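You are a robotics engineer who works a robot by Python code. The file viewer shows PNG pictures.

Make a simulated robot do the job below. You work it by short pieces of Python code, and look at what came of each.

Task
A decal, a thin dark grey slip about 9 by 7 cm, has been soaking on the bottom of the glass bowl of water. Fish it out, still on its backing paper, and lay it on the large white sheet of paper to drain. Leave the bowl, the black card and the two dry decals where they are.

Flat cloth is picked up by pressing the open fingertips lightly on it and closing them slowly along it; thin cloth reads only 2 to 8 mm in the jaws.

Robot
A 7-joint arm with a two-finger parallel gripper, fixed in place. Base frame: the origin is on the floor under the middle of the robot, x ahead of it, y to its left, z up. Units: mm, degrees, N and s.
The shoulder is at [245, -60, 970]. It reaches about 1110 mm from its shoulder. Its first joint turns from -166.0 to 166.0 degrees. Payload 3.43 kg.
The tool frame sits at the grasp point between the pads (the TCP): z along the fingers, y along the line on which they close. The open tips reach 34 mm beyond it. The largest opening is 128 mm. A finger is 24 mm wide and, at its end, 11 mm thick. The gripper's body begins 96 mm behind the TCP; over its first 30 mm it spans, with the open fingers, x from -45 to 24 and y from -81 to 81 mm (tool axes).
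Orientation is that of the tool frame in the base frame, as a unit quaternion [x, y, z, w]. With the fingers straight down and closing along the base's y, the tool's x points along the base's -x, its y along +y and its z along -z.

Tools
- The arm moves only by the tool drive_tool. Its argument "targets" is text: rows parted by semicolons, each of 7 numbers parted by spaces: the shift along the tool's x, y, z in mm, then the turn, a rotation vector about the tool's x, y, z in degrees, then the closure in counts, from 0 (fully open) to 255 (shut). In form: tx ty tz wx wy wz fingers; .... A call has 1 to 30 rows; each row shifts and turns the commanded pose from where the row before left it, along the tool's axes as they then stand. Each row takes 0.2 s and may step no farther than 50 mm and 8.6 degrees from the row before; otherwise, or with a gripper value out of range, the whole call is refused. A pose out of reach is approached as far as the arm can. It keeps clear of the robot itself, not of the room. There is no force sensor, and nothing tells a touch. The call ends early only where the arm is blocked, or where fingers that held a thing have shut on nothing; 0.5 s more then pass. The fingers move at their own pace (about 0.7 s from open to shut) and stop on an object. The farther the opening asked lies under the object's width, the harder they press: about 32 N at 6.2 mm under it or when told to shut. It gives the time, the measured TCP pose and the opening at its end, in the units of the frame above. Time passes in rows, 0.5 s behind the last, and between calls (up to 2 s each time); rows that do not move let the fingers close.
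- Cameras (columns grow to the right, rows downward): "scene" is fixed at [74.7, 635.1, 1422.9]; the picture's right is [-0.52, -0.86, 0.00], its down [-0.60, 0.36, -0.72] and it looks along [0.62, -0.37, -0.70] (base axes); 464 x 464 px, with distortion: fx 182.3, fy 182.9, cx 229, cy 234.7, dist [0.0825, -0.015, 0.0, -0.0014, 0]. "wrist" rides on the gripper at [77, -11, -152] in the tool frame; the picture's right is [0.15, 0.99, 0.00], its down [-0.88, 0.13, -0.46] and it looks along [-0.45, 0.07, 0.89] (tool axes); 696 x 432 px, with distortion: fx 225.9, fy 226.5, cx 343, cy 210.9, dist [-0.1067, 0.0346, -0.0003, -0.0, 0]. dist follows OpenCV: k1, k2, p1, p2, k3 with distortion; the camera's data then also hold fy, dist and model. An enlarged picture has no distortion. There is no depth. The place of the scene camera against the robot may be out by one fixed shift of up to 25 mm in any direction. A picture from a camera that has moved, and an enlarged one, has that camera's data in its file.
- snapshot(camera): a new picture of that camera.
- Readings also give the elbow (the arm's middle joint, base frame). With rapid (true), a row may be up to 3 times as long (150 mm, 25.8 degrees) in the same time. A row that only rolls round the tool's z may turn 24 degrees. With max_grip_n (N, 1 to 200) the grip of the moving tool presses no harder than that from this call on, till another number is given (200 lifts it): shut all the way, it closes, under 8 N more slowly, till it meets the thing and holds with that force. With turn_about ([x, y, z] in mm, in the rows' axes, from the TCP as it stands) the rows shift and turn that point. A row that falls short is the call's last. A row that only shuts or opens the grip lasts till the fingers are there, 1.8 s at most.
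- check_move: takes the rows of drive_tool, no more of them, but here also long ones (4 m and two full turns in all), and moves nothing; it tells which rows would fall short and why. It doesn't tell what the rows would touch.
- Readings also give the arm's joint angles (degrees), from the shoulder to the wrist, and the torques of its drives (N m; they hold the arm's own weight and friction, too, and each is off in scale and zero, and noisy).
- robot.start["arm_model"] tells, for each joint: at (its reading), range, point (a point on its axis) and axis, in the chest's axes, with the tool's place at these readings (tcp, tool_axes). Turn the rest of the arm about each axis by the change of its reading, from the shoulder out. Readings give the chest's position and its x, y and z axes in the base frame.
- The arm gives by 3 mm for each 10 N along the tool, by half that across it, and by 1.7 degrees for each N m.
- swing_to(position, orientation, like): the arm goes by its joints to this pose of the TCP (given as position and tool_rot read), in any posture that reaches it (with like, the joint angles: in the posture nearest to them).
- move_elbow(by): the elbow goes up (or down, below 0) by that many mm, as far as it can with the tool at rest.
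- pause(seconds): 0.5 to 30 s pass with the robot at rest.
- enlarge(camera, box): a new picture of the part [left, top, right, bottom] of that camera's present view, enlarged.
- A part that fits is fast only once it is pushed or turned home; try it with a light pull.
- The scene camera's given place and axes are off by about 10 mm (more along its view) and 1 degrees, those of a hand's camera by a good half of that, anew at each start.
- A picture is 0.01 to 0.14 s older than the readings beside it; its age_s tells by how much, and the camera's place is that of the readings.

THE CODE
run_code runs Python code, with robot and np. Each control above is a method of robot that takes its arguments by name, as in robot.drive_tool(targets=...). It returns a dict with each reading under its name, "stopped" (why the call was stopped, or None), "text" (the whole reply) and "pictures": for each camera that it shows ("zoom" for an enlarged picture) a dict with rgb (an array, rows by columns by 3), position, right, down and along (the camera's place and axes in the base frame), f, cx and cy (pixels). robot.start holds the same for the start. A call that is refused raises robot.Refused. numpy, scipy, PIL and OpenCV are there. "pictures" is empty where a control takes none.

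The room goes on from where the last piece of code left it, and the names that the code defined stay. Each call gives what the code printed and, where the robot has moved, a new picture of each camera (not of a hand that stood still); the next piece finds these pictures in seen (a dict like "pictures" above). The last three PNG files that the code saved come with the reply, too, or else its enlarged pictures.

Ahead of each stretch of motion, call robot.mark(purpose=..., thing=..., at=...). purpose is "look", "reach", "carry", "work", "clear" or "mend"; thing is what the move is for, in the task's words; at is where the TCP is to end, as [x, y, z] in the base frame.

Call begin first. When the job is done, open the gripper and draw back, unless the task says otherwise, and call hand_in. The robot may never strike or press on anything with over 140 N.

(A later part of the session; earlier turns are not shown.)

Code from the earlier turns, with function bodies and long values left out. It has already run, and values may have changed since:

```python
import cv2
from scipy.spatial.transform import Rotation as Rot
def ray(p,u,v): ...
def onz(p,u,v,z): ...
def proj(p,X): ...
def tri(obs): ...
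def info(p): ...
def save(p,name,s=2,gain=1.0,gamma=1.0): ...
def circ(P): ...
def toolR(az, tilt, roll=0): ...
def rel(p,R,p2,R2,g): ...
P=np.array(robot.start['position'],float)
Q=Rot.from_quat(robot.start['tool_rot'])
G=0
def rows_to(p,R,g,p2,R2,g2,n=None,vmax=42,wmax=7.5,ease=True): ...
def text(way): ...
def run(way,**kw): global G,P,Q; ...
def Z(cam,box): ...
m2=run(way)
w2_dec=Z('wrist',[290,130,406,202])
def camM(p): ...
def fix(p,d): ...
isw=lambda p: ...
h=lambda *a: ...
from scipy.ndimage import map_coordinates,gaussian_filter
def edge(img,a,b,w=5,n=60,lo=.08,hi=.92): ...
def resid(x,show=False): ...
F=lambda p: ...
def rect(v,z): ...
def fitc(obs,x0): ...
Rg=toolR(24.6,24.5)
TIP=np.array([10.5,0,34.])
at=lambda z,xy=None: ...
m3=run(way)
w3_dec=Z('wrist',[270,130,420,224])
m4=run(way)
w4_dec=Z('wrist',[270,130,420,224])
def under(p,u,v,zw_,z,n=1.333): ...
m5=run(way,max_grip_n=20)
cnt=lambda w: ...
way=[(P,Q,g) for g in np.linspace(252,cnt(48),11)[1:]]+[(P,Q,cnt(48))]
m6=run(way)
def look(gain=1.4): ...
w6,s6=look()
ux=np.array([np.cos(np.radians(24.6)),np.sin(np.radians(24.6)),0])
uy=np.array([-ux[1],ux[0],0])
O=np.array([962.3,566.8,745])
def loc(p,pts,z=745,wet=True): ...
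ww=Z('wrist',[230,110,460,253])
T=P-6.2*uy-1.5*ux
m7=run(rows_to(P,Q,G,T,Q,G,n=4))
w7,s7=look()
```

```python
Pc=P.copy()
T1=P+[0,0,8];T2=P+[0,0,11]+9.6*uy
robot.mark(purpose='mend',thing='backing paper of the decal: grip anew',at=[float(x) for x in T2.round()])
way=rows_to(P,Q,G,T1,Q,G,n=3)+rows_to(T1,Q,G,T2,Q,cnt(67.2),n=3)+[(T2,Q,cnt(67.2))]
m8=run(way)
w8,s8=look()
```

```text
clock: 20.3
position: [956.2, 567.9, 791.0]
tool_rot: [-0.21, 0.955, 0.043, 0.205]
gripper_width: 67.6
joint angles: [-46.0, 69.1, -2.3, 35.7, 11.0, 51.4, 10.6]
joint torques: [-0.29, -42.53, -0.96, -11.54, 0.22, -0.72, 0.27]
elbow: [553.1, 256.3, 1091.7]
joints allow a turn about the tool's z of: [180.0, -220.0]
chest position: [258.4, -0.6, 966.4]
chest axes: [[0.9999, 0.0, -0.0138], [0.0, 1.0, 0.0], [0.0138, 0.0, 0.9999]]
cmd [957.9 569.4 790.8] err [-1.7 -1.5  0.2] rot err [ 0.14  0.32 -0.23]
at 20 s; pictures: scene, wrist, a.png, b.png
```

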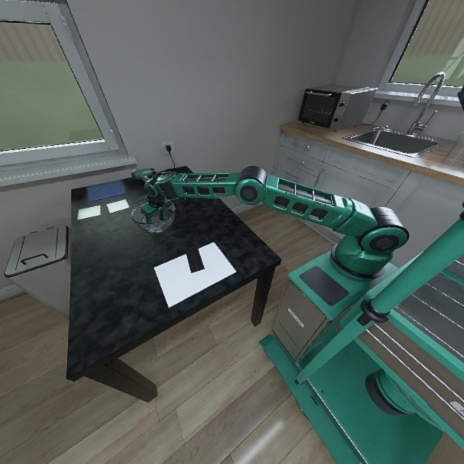

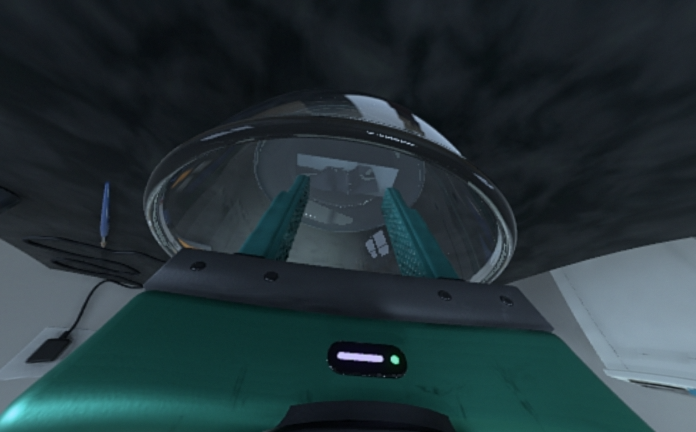

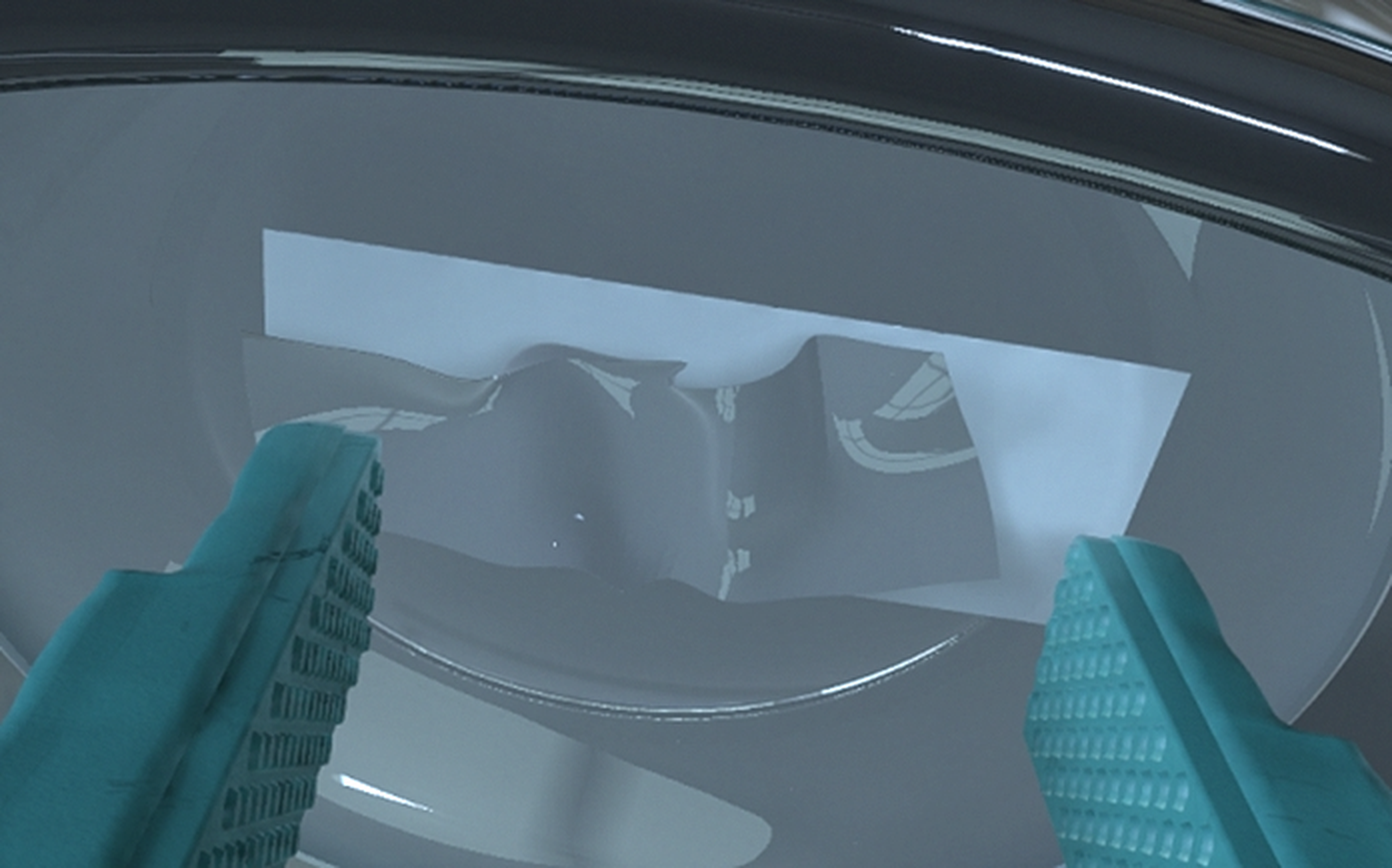

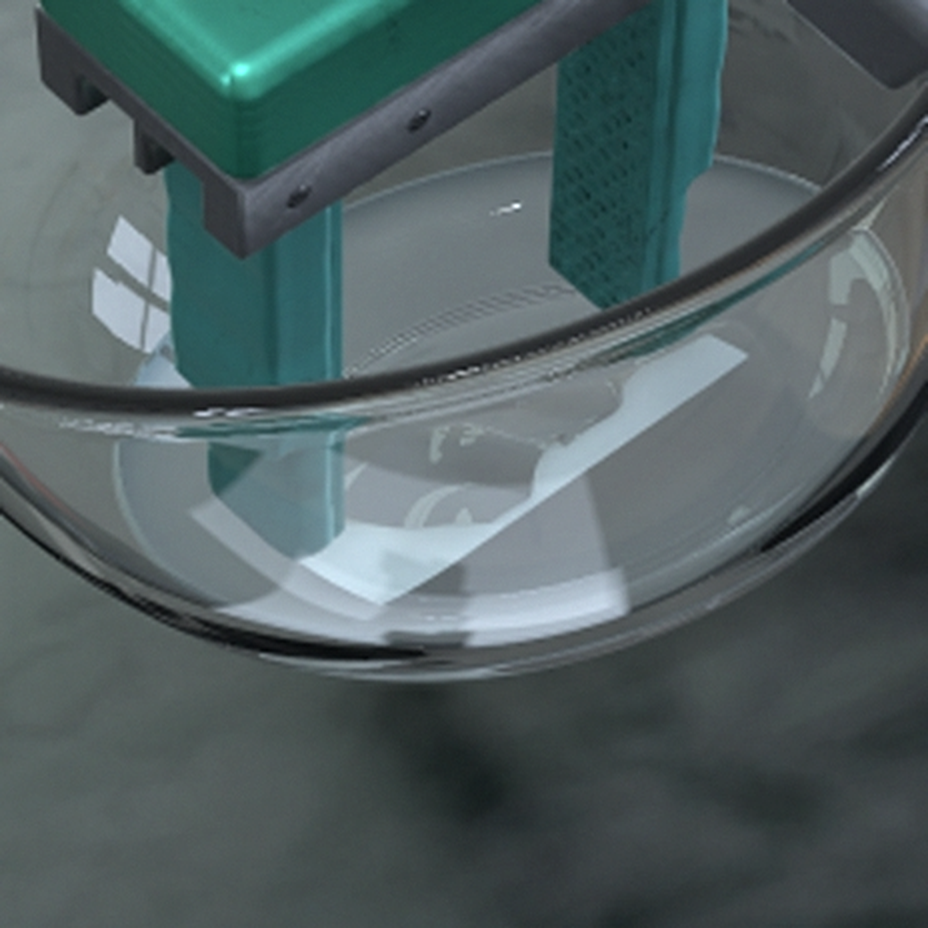

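```python
w8,s8=look()
print('backing',loc(w8,[(262,229),(1191,373),(1045,625)]))
print('film',loc(w8,[(243,336),(943,353),(998,577),(385,533),(722,600)]))
print('tips',loc(w8,[(380,436),(1082,536)],756))
e=Z('wrist',[285,150,345,187]);save(e,'c.png',2,1.8)
```

```text
backing [[-18.1 -43.6]
 [-17.6  44.5]
 [ 18.5  40.3]]
film [[ -5.2 -45.7]
 [-15.5  21. ]
 [ 12.5  33.5]
 [ 18.8 -31.4]
 [ 21.7   5.3]]
tips [[ -1.4 -31.2]
 [ -1.5  38.2]]
at 20 s; pictures: a.png, b.png, c.png
```

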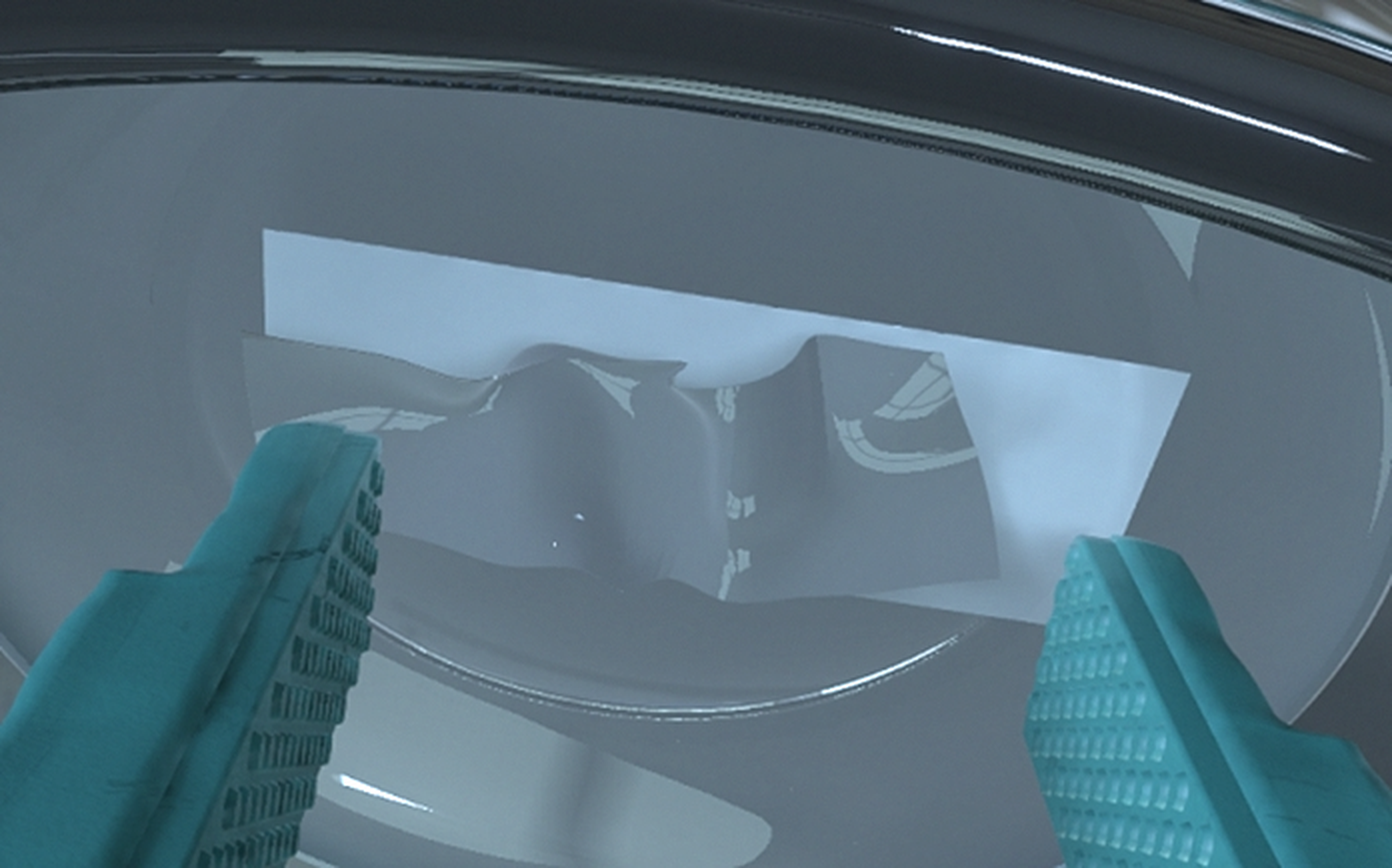

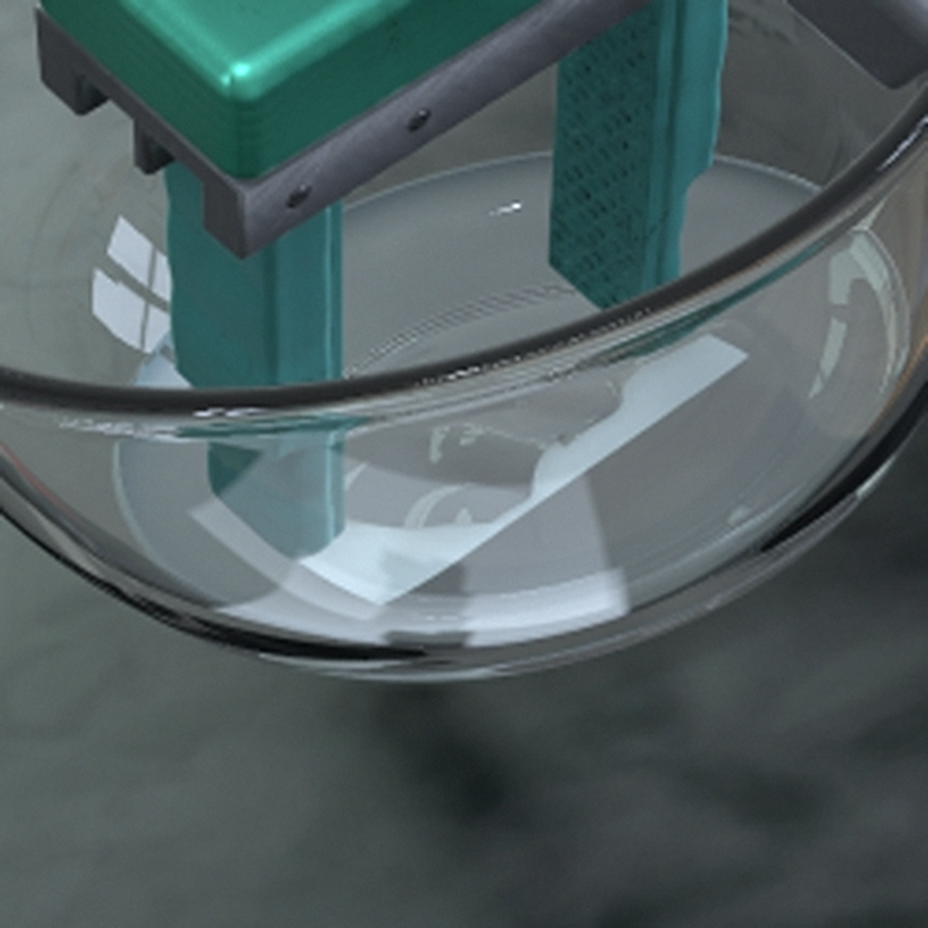

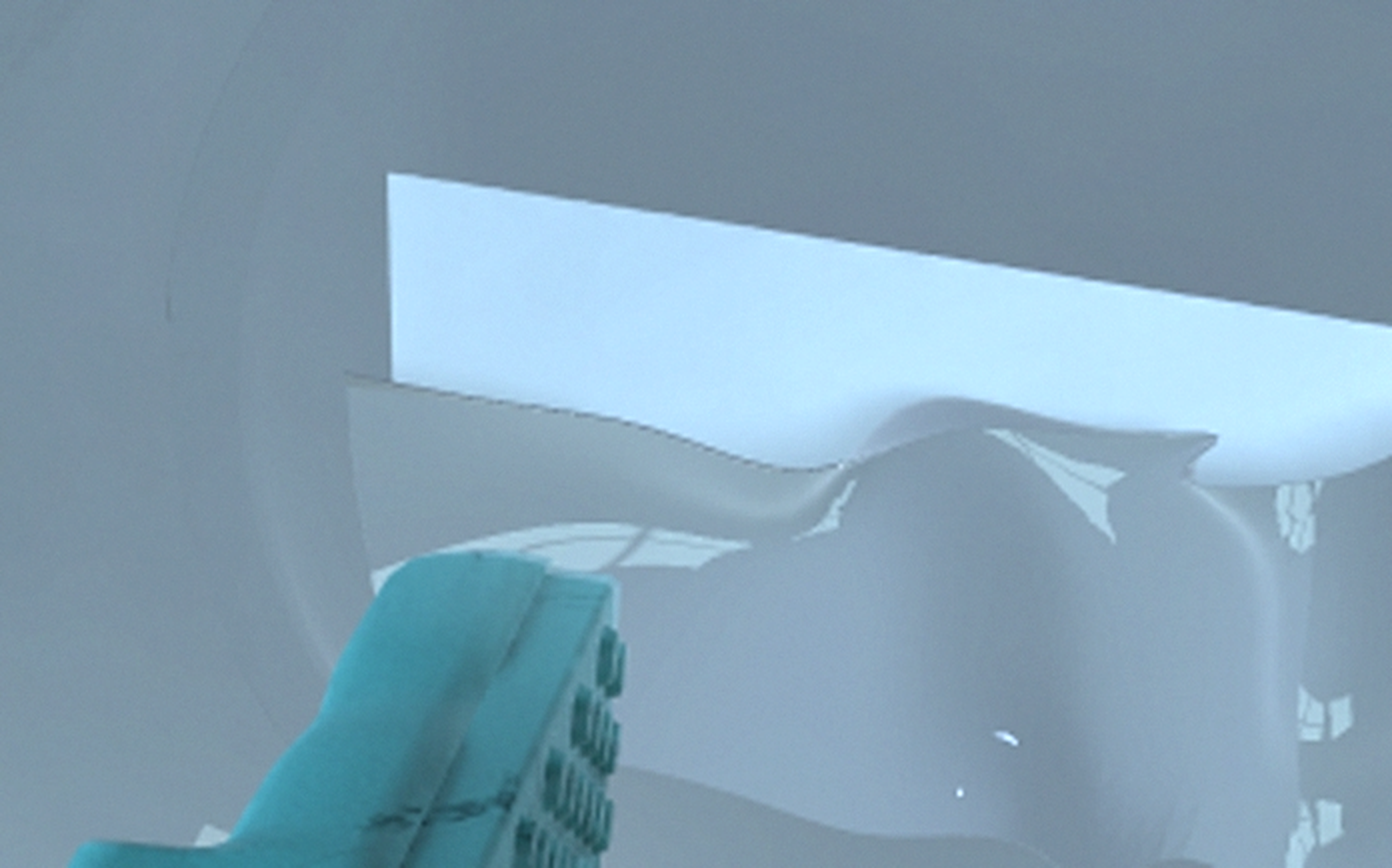

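```python
T=np.r_[P[:2],779.8]+0.5*ux-0.7*uy
robot.mark(purpose='mend',thing='backing paper of the decal: grip anew',at=[float(x) for x in T.round()])
m9=run(rows_to(P,Q,G,T,Q,G,n=5))
w9,s9=look()
```

```text
clock: 21.4
position: [956.8, 567.0, 783.3]
tool_rot: [-0.211, 0.954, 0.044, 0.207]
gripper_width: 67.7
joint angles: [-45.8, 69.7, -2.2, 35.8, 10.9, 50.6, 10.7]
joint torques: [-0.1, -37.52, -0.49, -8.66, 0.11, -0.28, 0.28]
elbow: [553.0, 254.8, 1090.6]
joints allow a turn about the tool's z of: [180.0, -220.0]
chest position: [258.1, -0.7, 966.5]
chest axes: [[0.9999, 0.0, -0.0135], [0.0, 1.0, 0.0001], [0.0135, -0.0001, 0.9999]]
cmd [958.6 568.9 779.8] err [-1.8 -1.9  3.5] rot err [ 0.05  0.06 -0.35]
at 21 s; pictures: scene, wrist, a.png, b.png
```

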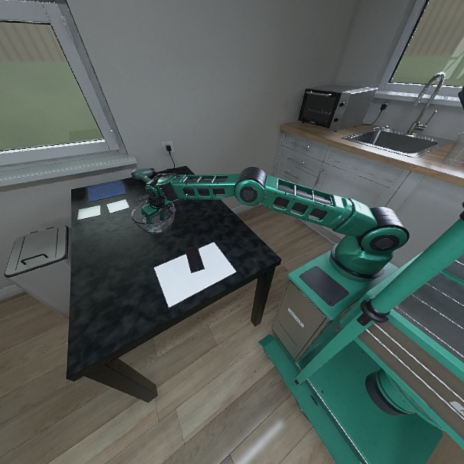

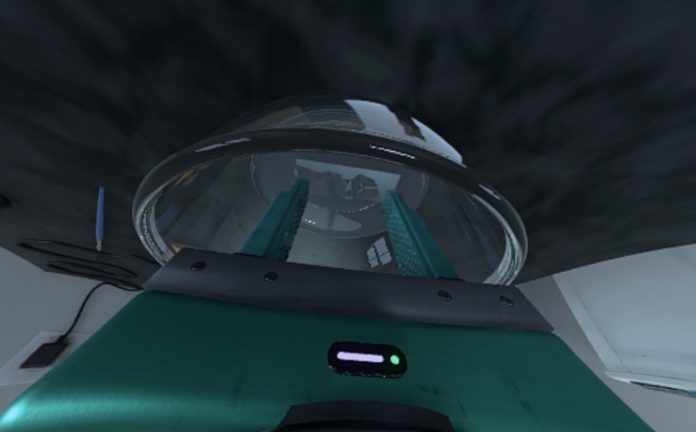

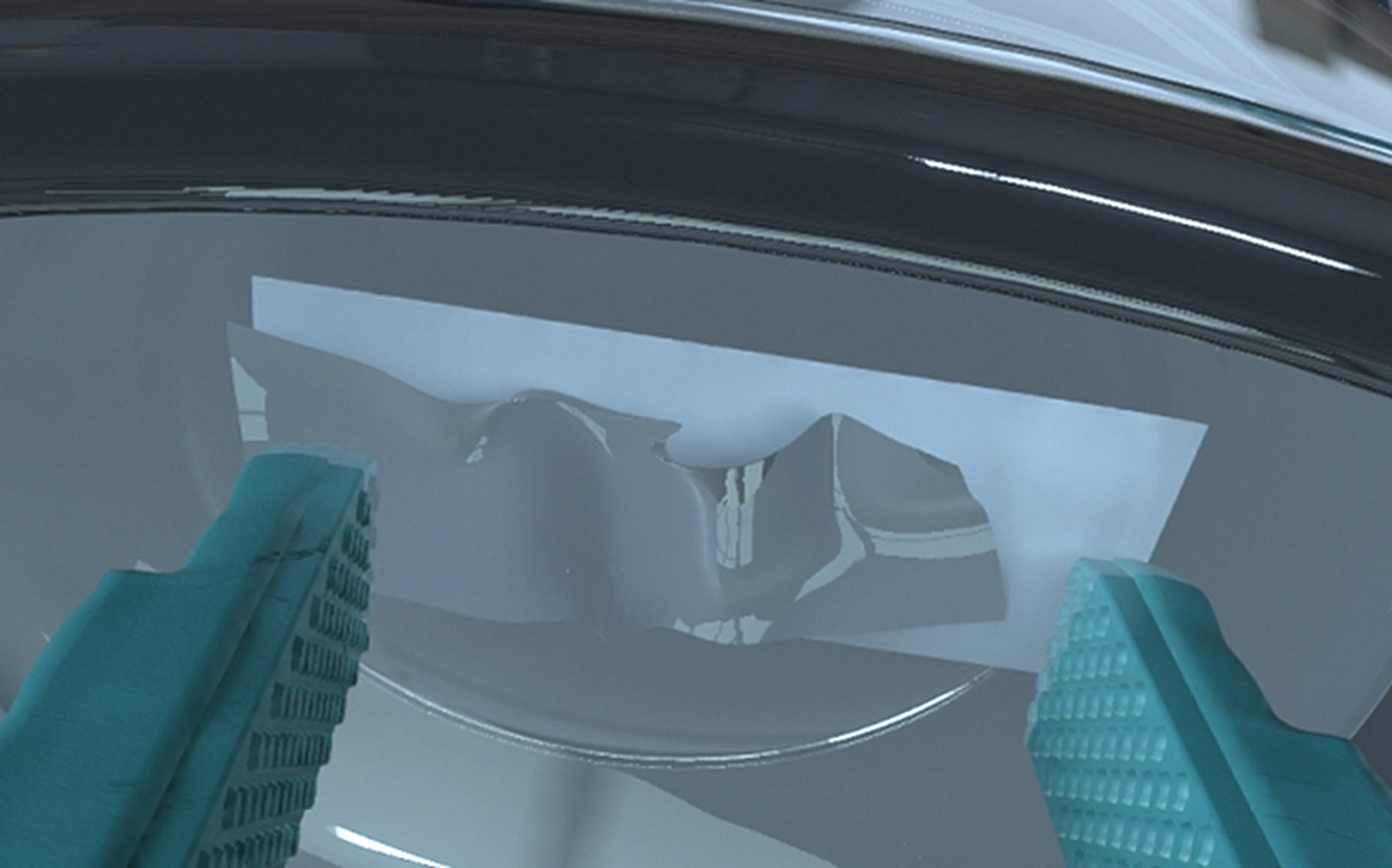

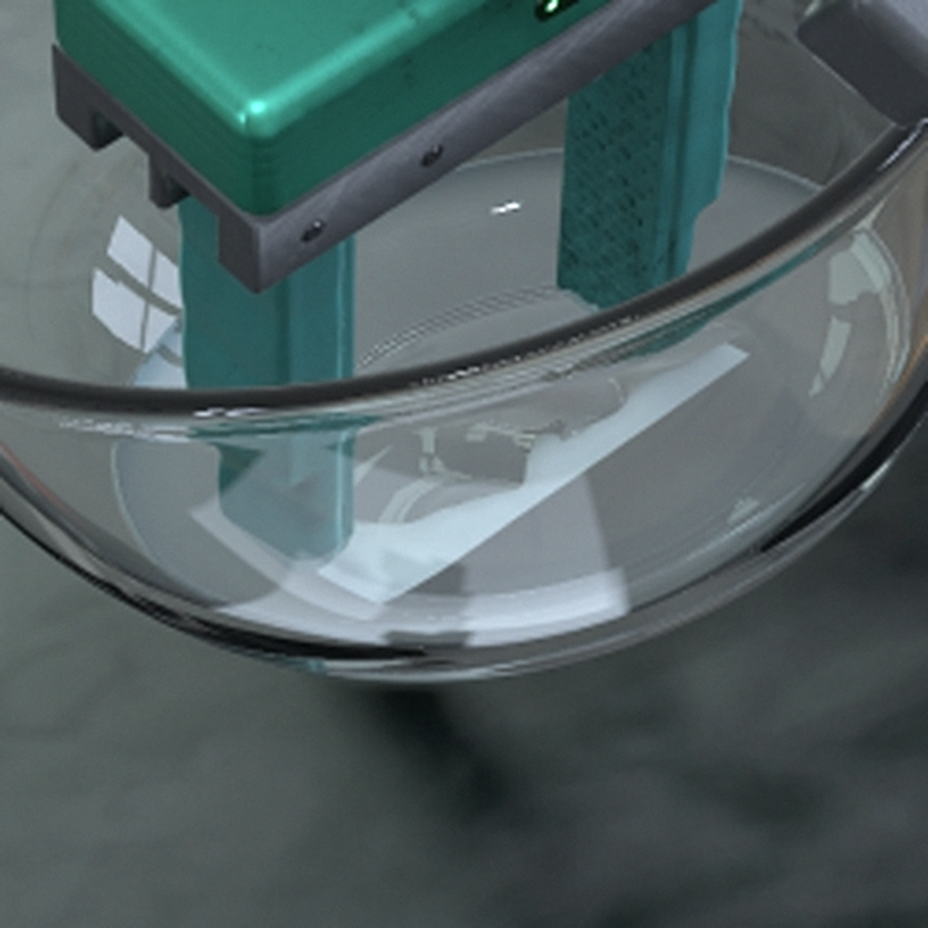

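```python
robot.mark(purpose='work',thing='decal with its backing paper: pinch it up',at=[float(x) for x in (P-1.5*uy).round()])
way=[(P,Q,cnt(62.7)),(P,Q,cnt(58.2)),(P-1.5*uy,Q,cnt(58.2))]
m10=run(way)
w10,s10=look()
```

```text
clock: 22.6
position: [957.1, 566.5, 783.2]
tool_rot: [-0.208, 0.954, 0.045, 0.21]
gripper_width: 56.3
joint angles: [-45.9, 69.4, -2.2, 36.5, 11.1, 49.9, 10.8]
joint torques: [1.02, -36.43, -0.26, -8.99, 0.09, -0.06, 0.2]
elbow: [551.2, 257.9, 1092.5]
joints allow a turn about the tool's z of: [180.0, -220.0]
chest position: [258.1, -0.7, 966.5]
chest axes: [[0.9999, 0.0, -0.0135], [0.0, 1.0, 0.0001], [0.0135, -0.0001, 0.9999]]
cmd [959.3 567.6 779.8] err [-2.2 -1.1  3.4] rot err [ 0.09 -0.31 -0.02]
at 23 s; pictures: scene, wrist, a.png, b.png
```

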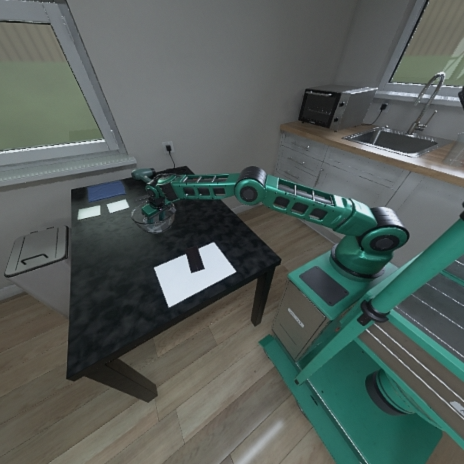

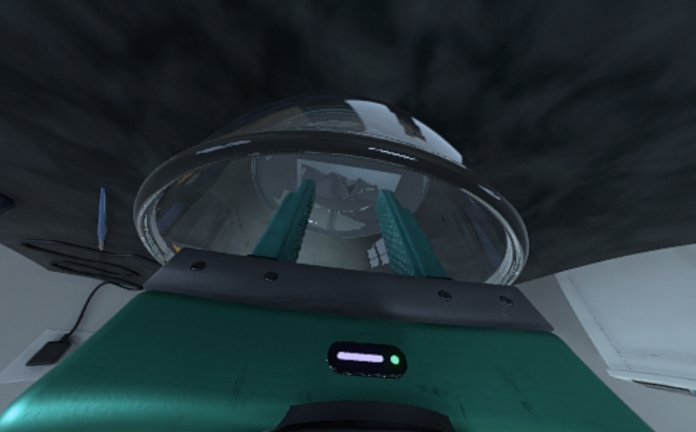

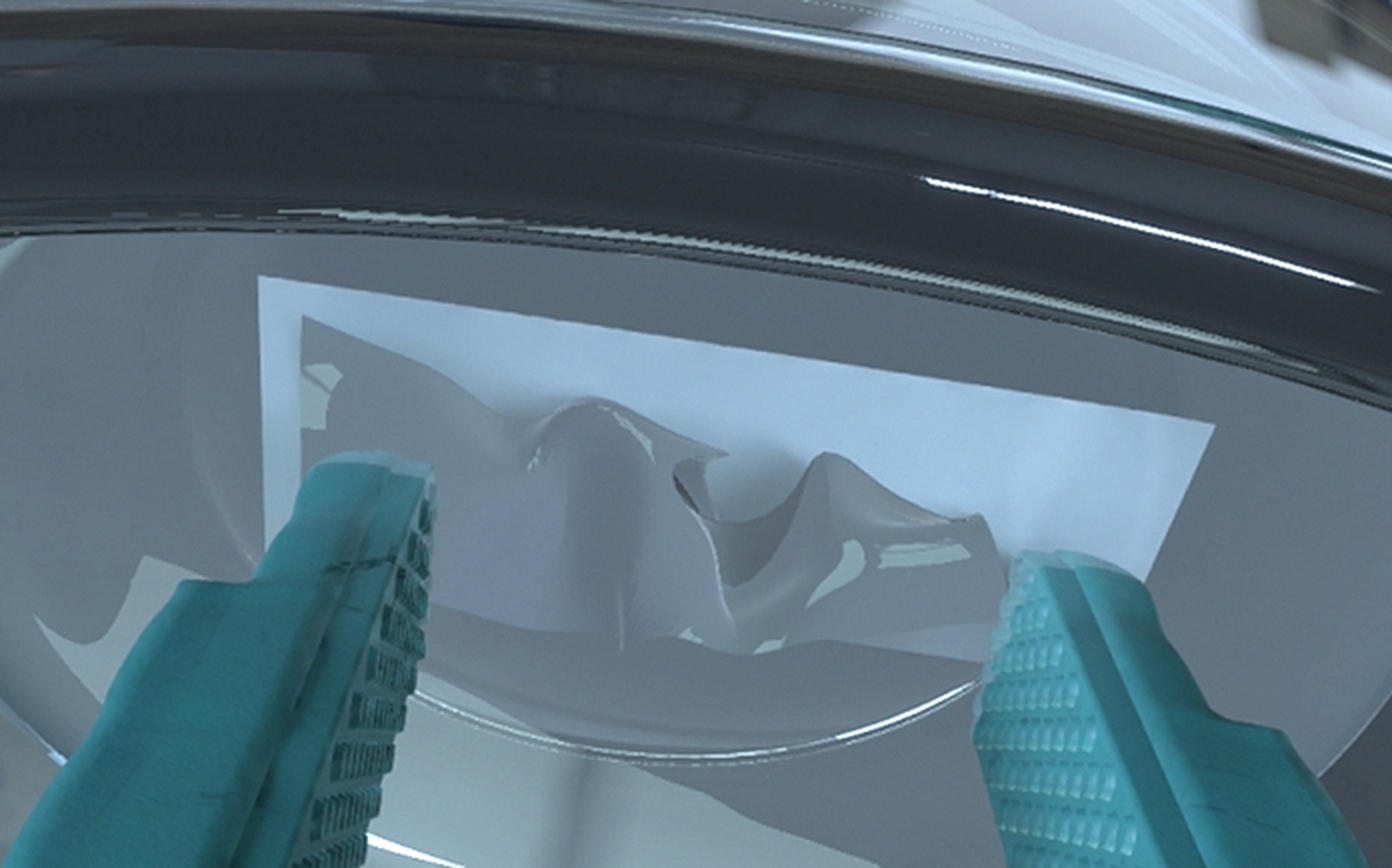

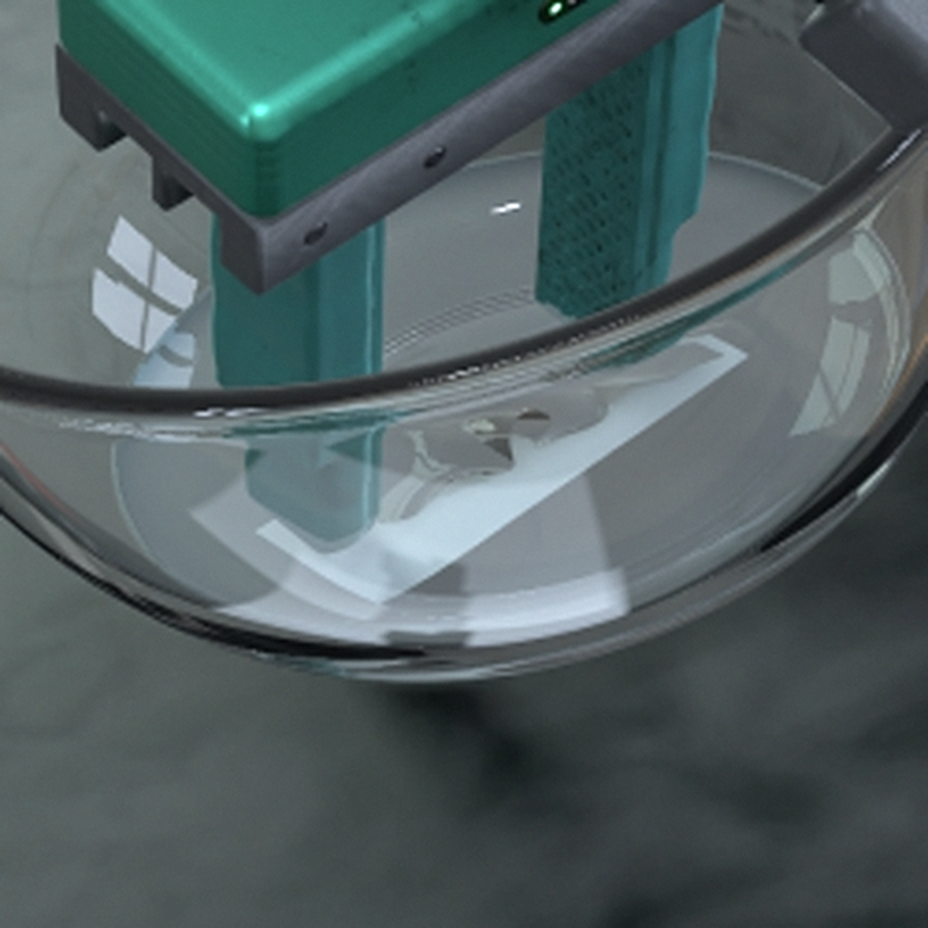

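```python
AM=robot.start['arm_model']
def fk(q,res=robot.start):
    pts=np.array(AM['point'],float);ax=np.array(AM['axis'],float);tcp=np.array(AM['tcp'],float);TA=np.array(AM['tool_axes'],float)
    for i in range(7):
        R=Rot.from_rotvec(ax[i]/np.linalg.norm(ax[i])*(q[i]-AM['at'][i]),degrees=True)
        if i<6:
            pts[i+1:]=R.apply(pts[i+1:]-pts[i])+pts[i];ax[i+1:]=R.apply(ax[i+1:])
        tcp=R.apply(tcp-pts[i])+pts[i];TA=R.apply(TA)
    C=np.array(res['chest axes']);c=np.array(res['chest position'])
    return pts@C+c,ax@C,tcp@C+c,TA@C
def wrench(res,ref):
    pts,ax,tcp,TA=fk(res['joint angles'],res);tip=tcp+TIP@TA
    Jt=np.array([np.r_[np.cross(ax[i],(tip-pts[i])/1000),ax[i]] for i in range(7)])
    Bm=np.zeros((6,4));Bm[:3,0]=ux;Bm[:3,1]=uy;Bm[2,2]=1;Bm[3:,3]=ux
    sg=np.array([.3,.4,.3,.2,.08,.08,.04])
    d=-(np.array(res['joint torques'])-ref);A=(Jt@Bm)/sg[:,None]
    s=np.linalg.lstsq(A,d/sg,rcond=None)[0]
    return s.round(2),np.sqrt(np.diag(np.linalg.inv(A.T@A))).round(2),(Jt@Bm@s-d).round(2)
ref=(np.array(m3['joint torques'])+np.array(m8['joint torques']))/2
for n,m in zip(range(3,11),(m3,m4,m5,m6,m7,m8,m9,m10)):
    R=Rot.from_quat(m['tool_rot']);f=fk(m['joint angles'],m)
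    print(n,*wrench(m,ref),'roll',np.degrees(R.apply([0,1,0])[2]).round(2),np.degrees(f[3][1][2]).round(2),'tipz',(np.array(m['position'])+R.apply(TIP))[2].round(1),(f[2]+TIP@f[3])[2].round(1))
```

```text
3 [-0.04 -0.01  0.16  0.01] [0.38 0.23 0.38 0.09] [-0.03 -0.04  0.    0.03  0.01 -0.01  0.  ] roll 0.05 -0.33 tipz 757.7 771.6
4 [-1.15 -0.36  4.68  0.09] [0.38 0.23 0.38 0.09] [ 0.2   0.05 -0.31 -0.07 -0.09  0.02 -0.  ] roll -0.06 -0.41 tipz 747.1 761.0
5 [ 0.08 -0.11  4.34  0.21] [0.38 0.23 0.38 0.09] [ 0.34  0.58  0.18 -0.38 -0.05  0.06 -0.01] roll -0.0 -0.39 tipz 746.9 760.9
6 [ 0.32 -0.51  4.08  0.06] [0.38 0.23 0.38 0.09] [ 0.13  0.36 -0.07 -0.23 -0.04  0.04 -0.  ] roll -0.09 -0.36 tipz 746.9 761.5
7 [0.24 1.31 6.17 0.11] [0.38 0.23 0.38 0.09] [ 0.77  0.69  0.5  -0.51 -0.11  0.09 -0.04] roll -0.0 -0.27 tipz 748.1 761.3
8 [ 0.04  0.01 -0.16 -0.01] [0.37 0.23 0.38 0.09] [ 0.03  0.04 -0.   -0.03 -0.01  0.   -0.  ] roll -0.23 -0.46 tipz 755.7 768.9
9 [-0.56 -0.02  5.62 -0.05] [0.38 0.23 0.38 0.09] [ 0.08 -0.27  0.16  0.15 -0.   -0.02 -0.01] roll -0.2 -0.42 tipz 748.0 759.9
10 [-0.37  0.38  5.82  0.04] [0.38 0.23 0.38 0.09] [ 0.89  0.53  0.62 -0.43 -0.13  0.08 -0.04] roll -0.09 -0.44 tipz 747.9 760.1
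at 23 s; pictures: none, as the robot has not moved
```

```python
def tipof(p=None,R=None):
    return (P if p is None else p)+(Q if R is None else R).apply(TIP)
def tcp(tip,R): return np.array(tip,float)-R.apply(TIP)
t0=tipof();R1=Rot.from_rotvec(-1.3*ux,degrees=True)*Q
T1=tcp(t0+[0,0,.5],R1);T2=T1-6.5*uy
robot.mark(purpose='mend',thing='decal with its backing paper: slide it to the middle of the bowl',at=[float(x) for x in T2.round()])
m11=run(rows_to(P,Q,G,T1,R1,G,n=2)+rows_to(T1,R1,G,T2,R1,G,n=4))
print(wrench(m11,ref))
w11,s11=look()
```

```text
clock: 24.9
position: [959.2, 562.0, 783.4]
tool_rot: [-0.21, 0.954, 0.038, 0.209]
gripper_width: 56.1
joint angles: [-45.9, 69.3, -2.8, 36.5, 11.2, 50.3, 10.4]
joint torques: [-0.04, -38.24, -1.22, -9.42, 0.14, -0.17, 0.23]
elbow: [554.9, 253.7, 1093.4]
joints allow a turn about the tool's z of: [180.0, -220.0]
chest position: [258.2, -0.6, 966.5]
chest axes: [[0.9999, 0.0, -0.0136], [0.0, 1.0, 0.0], [0.0136, 0.0, 0.9999]]
cmd [961.6 562.4 780.3] err [-2.4 -0.4  3.1] rot err [-0.4  -0.02  0.14]
(array([0.14, 0.27, 4.11, 0.09]), array([0.38, 0.23, 0.38, 0.09]), array([ 0.08,  0.23, -0.36, -0.15, -0.07,  0.03,  0.  ]))
at 25 s; pictures: scene, wrist, a.png, b.png
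```

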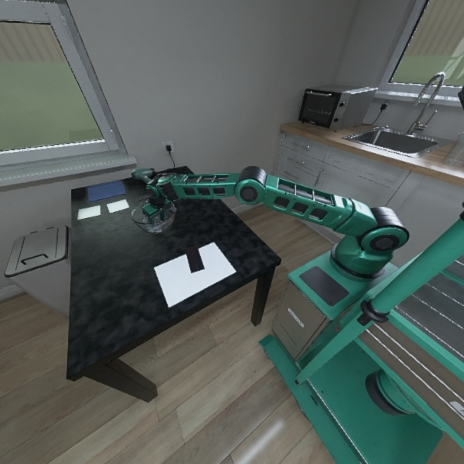

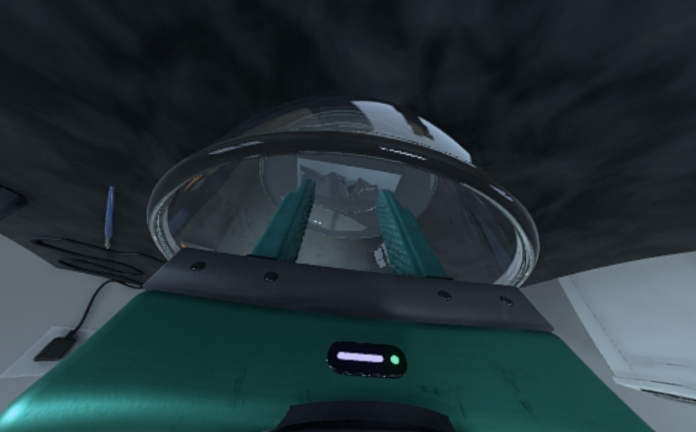

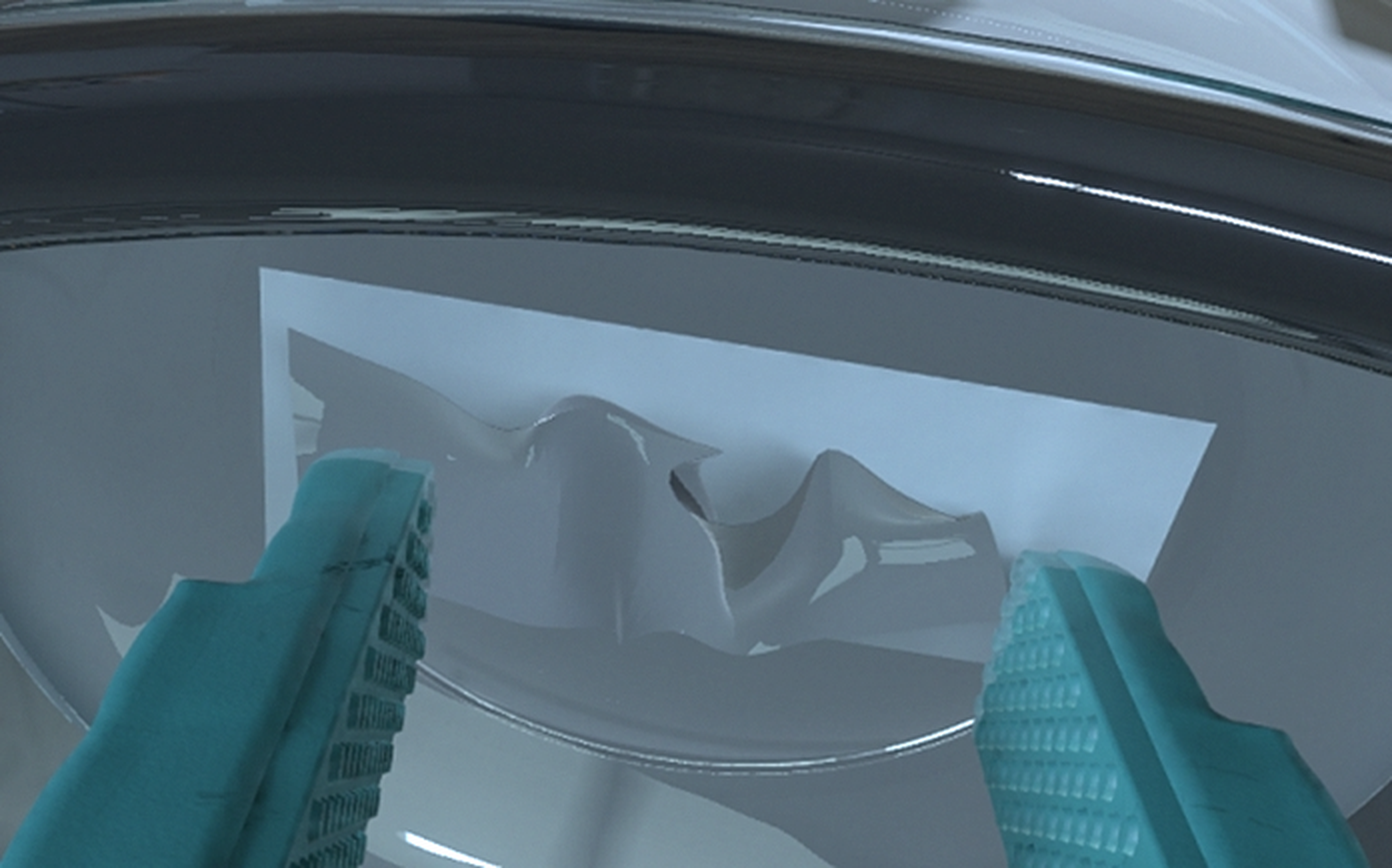

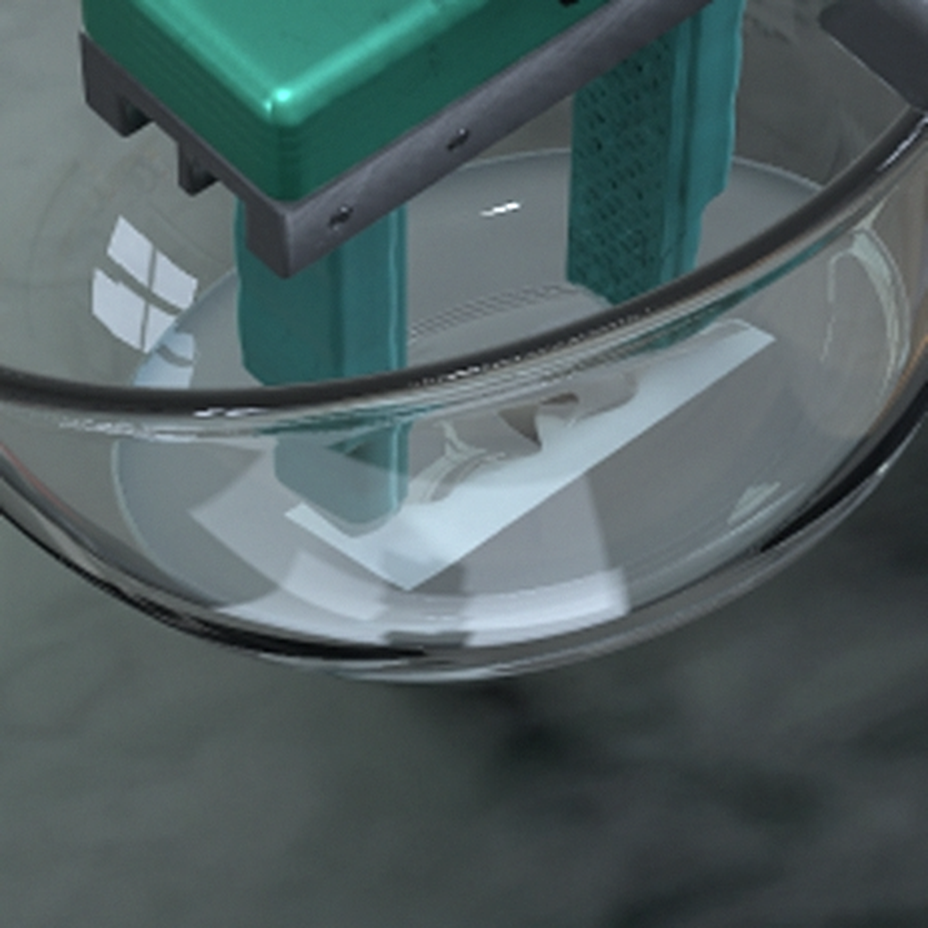

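```python
# wrist camera in the tool frame (mean of the readings, adjusted)
cp=[];cr=[]
for m,p in ((m2,w2_dec),(m3,w3_dec),(m4,w4_dec),(m6,w6),(m7,w7),(m8,w8),(m9,w9),(m10,w10),(m11,w11)):
    R=Rot.from_quat(m['tool_rot']);q=F(p);cp.append(R.inv().apply(q['position']-np.array(m['position'])));cr.append(R.inv()*Rot.from_matrix(camM(q)))
CP=np.mean(cp,0);CR=Rot.concatenate(cr).mean();print(CP,np.std(cp,0))
def toolcam(p):
    q=dict(p);q['position']=CP;q['right'],q['down'],q['along']=CR.as_matrix().T;return q
def face(p,w,side):
    ys=np.arange(-3,18,.1);zs=np.arange(40,-5,-.1);Y,Zz=np.meshgrid(ys,zs)
    uv=proj(toolcam(p),np.c_[np.full(Y.size,11.),side*(w/2+Y.ravel()),Zz.ravel()]).astype(np.float32)
    return cv2.remap(p['rgb'],uv[:,0].reshape(Y.shape),uv[:,1].reshape(Y.shape),cv2.INTER_CUBIC)
ims=[]
for n,(m,p) in enumerate(((m3,w3_dec),(m4,w4_dec),(m6,w6),(m7,w7),(m9,w9),(m10,w10),(m11,w11))):
    o=[]
    for s_ in (-1,1):
        im=face(p,m['gripper_width'],s_);ims.append(im[:,::s_])
        pr=gaussian_filter(im[:,48:66,0].astype(float).mean(1),3);g=np.gradient(pr)
        lo,hi=(30,110) if n==0 else (150,230)
        k=lo+np.argmin(g[lo:hi]);o.append(40-k*.1)
    print(n,np.round(o,1),'roll',round(np.degrees((o[1]-o[0])*.91/(m['gripper_width']+5)),2))
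save(np.hstack(ims[:4]+ims[-2:]),'a.png',1.1,1.6)
print('backing',loc(w11,[(259,267),(1217,423),(980,662)]))
print('film',loc(w11,[(288,327),(298,470)]))
print('tips',loc(w11,[(432,461),(1021,551)],746))
print('ring',circ(loc(w11,[(425,668),(520,727),(620,757),(730,768),(850,758),(970,722)],741)))
```

```text
[  75.72524214  -13.61857228 -157.07164046] [0.78751024 0.89248252 0.59227124]
0 [34.  32.9] roll -0.88
1 [22.6 21.8] roll -0.64
2 [22.6 21.9] roll -0.68
3 [22.5 21.9] roll -0.58
4 [22.6 21.7] roll -0.65
5 [22.5 21.6] roll -0.77
6 [23.5 21.6] roll -1.62
backing [[-18.3 -47.8]
 [-17.3  40.4]
 [ 18.8  27.1]]
film [[-11.9 -45.3]
 [  5.8 -44.6]]
tips [[  1.4 -31.4]
 [  1.6  27. ]]
ring (array([ 3. , -3.7]), np.float64(42.8), np.float64(0.28))
at 25 s; pictures: a.png
```

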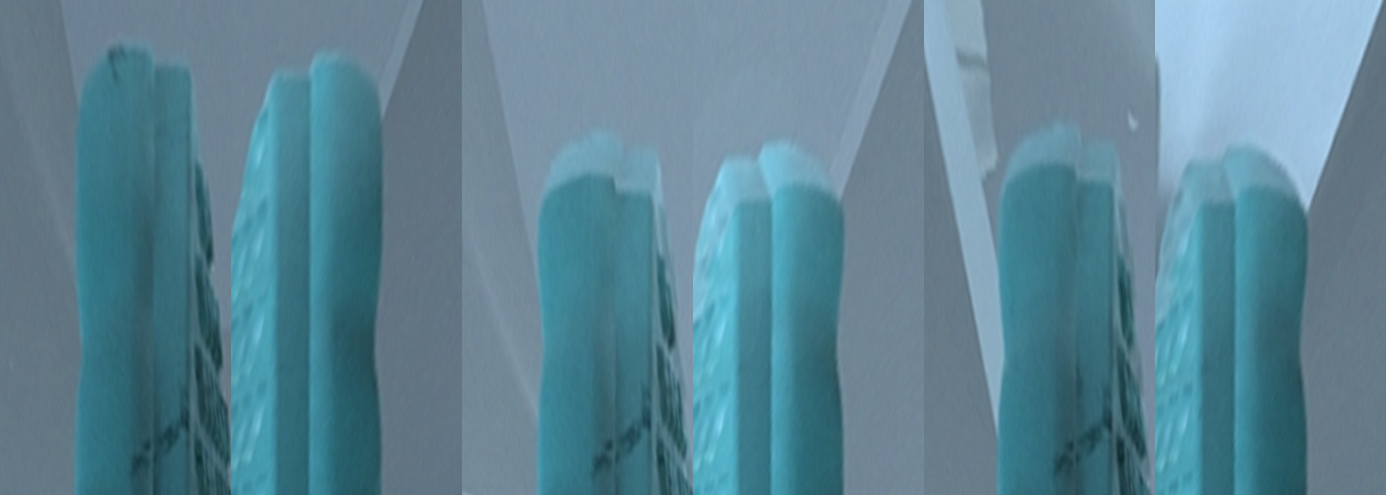

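```python
rolled=lambda a,R=None: Rot.from_rotvec(a*ux,degrees=True)*(Rg if R is None else R)
t0=tipof();Ra=rolled(.5);Rl=rolled(-.15)
T1=tcp(t0,Ra);t1=t0+5*uy-1.5*ux;T2=tcp(t1,Ra)
T3=tcp(t1+[0,0,14],Rl);t2=t0-1.5*uy-1.0*ux+[0,0,17];T4=tcp(t2,Rl)
robot.mark(purpose='mend',thing='backing paper of the decal: grip anew at both ends',at=[float(x) for x in T4.round()])
way=rows_to(P,Q,G,T1,Ra,G,n=2)+rows_to(T1,Ra,G,T2,Ra,G,n=3)+rows_to(T2,Ra,G,T3,Rl,G,n=4)+rows_to(T3,Rl,G,T4,Rl,cnt(91),n=3)+[(T4,Rl,cnt(91))]
m12=run(way)
w12,s12=look()
```

```text
clock: 27.6
position: [959.0, 560.7, 796.7]
tool_rot: [-0.209, 0.955, 0.042, 0.206]
gripper_width: 90.6
joint angles: [-45.4, 67.9, -2.3, 37.4, 10.9, 50.8, 10.4]
joint torques: [-0.49, -42.23, -0.54, -11.95, 0.05, -0.67, 0.21]
elbow: [555.1, 248.8, 1101.8]
joints allow a turn about the tool's z of: [190.0, -230.0]
chest position: [258.4, -0.6, 966.4]
chest axes: [[0.9999, 0.0, -0.0138], [0.0, 1.0, -0.0001], [0.0138, 0.0001, 0.9999]]
cmd [961.6 560.  797.3] err [-2.6  0.7 -0.6] rot err [ 0.16  0.23 -0.09]
at 28 s; pictures: scene, wrist, a.png, b.png
```

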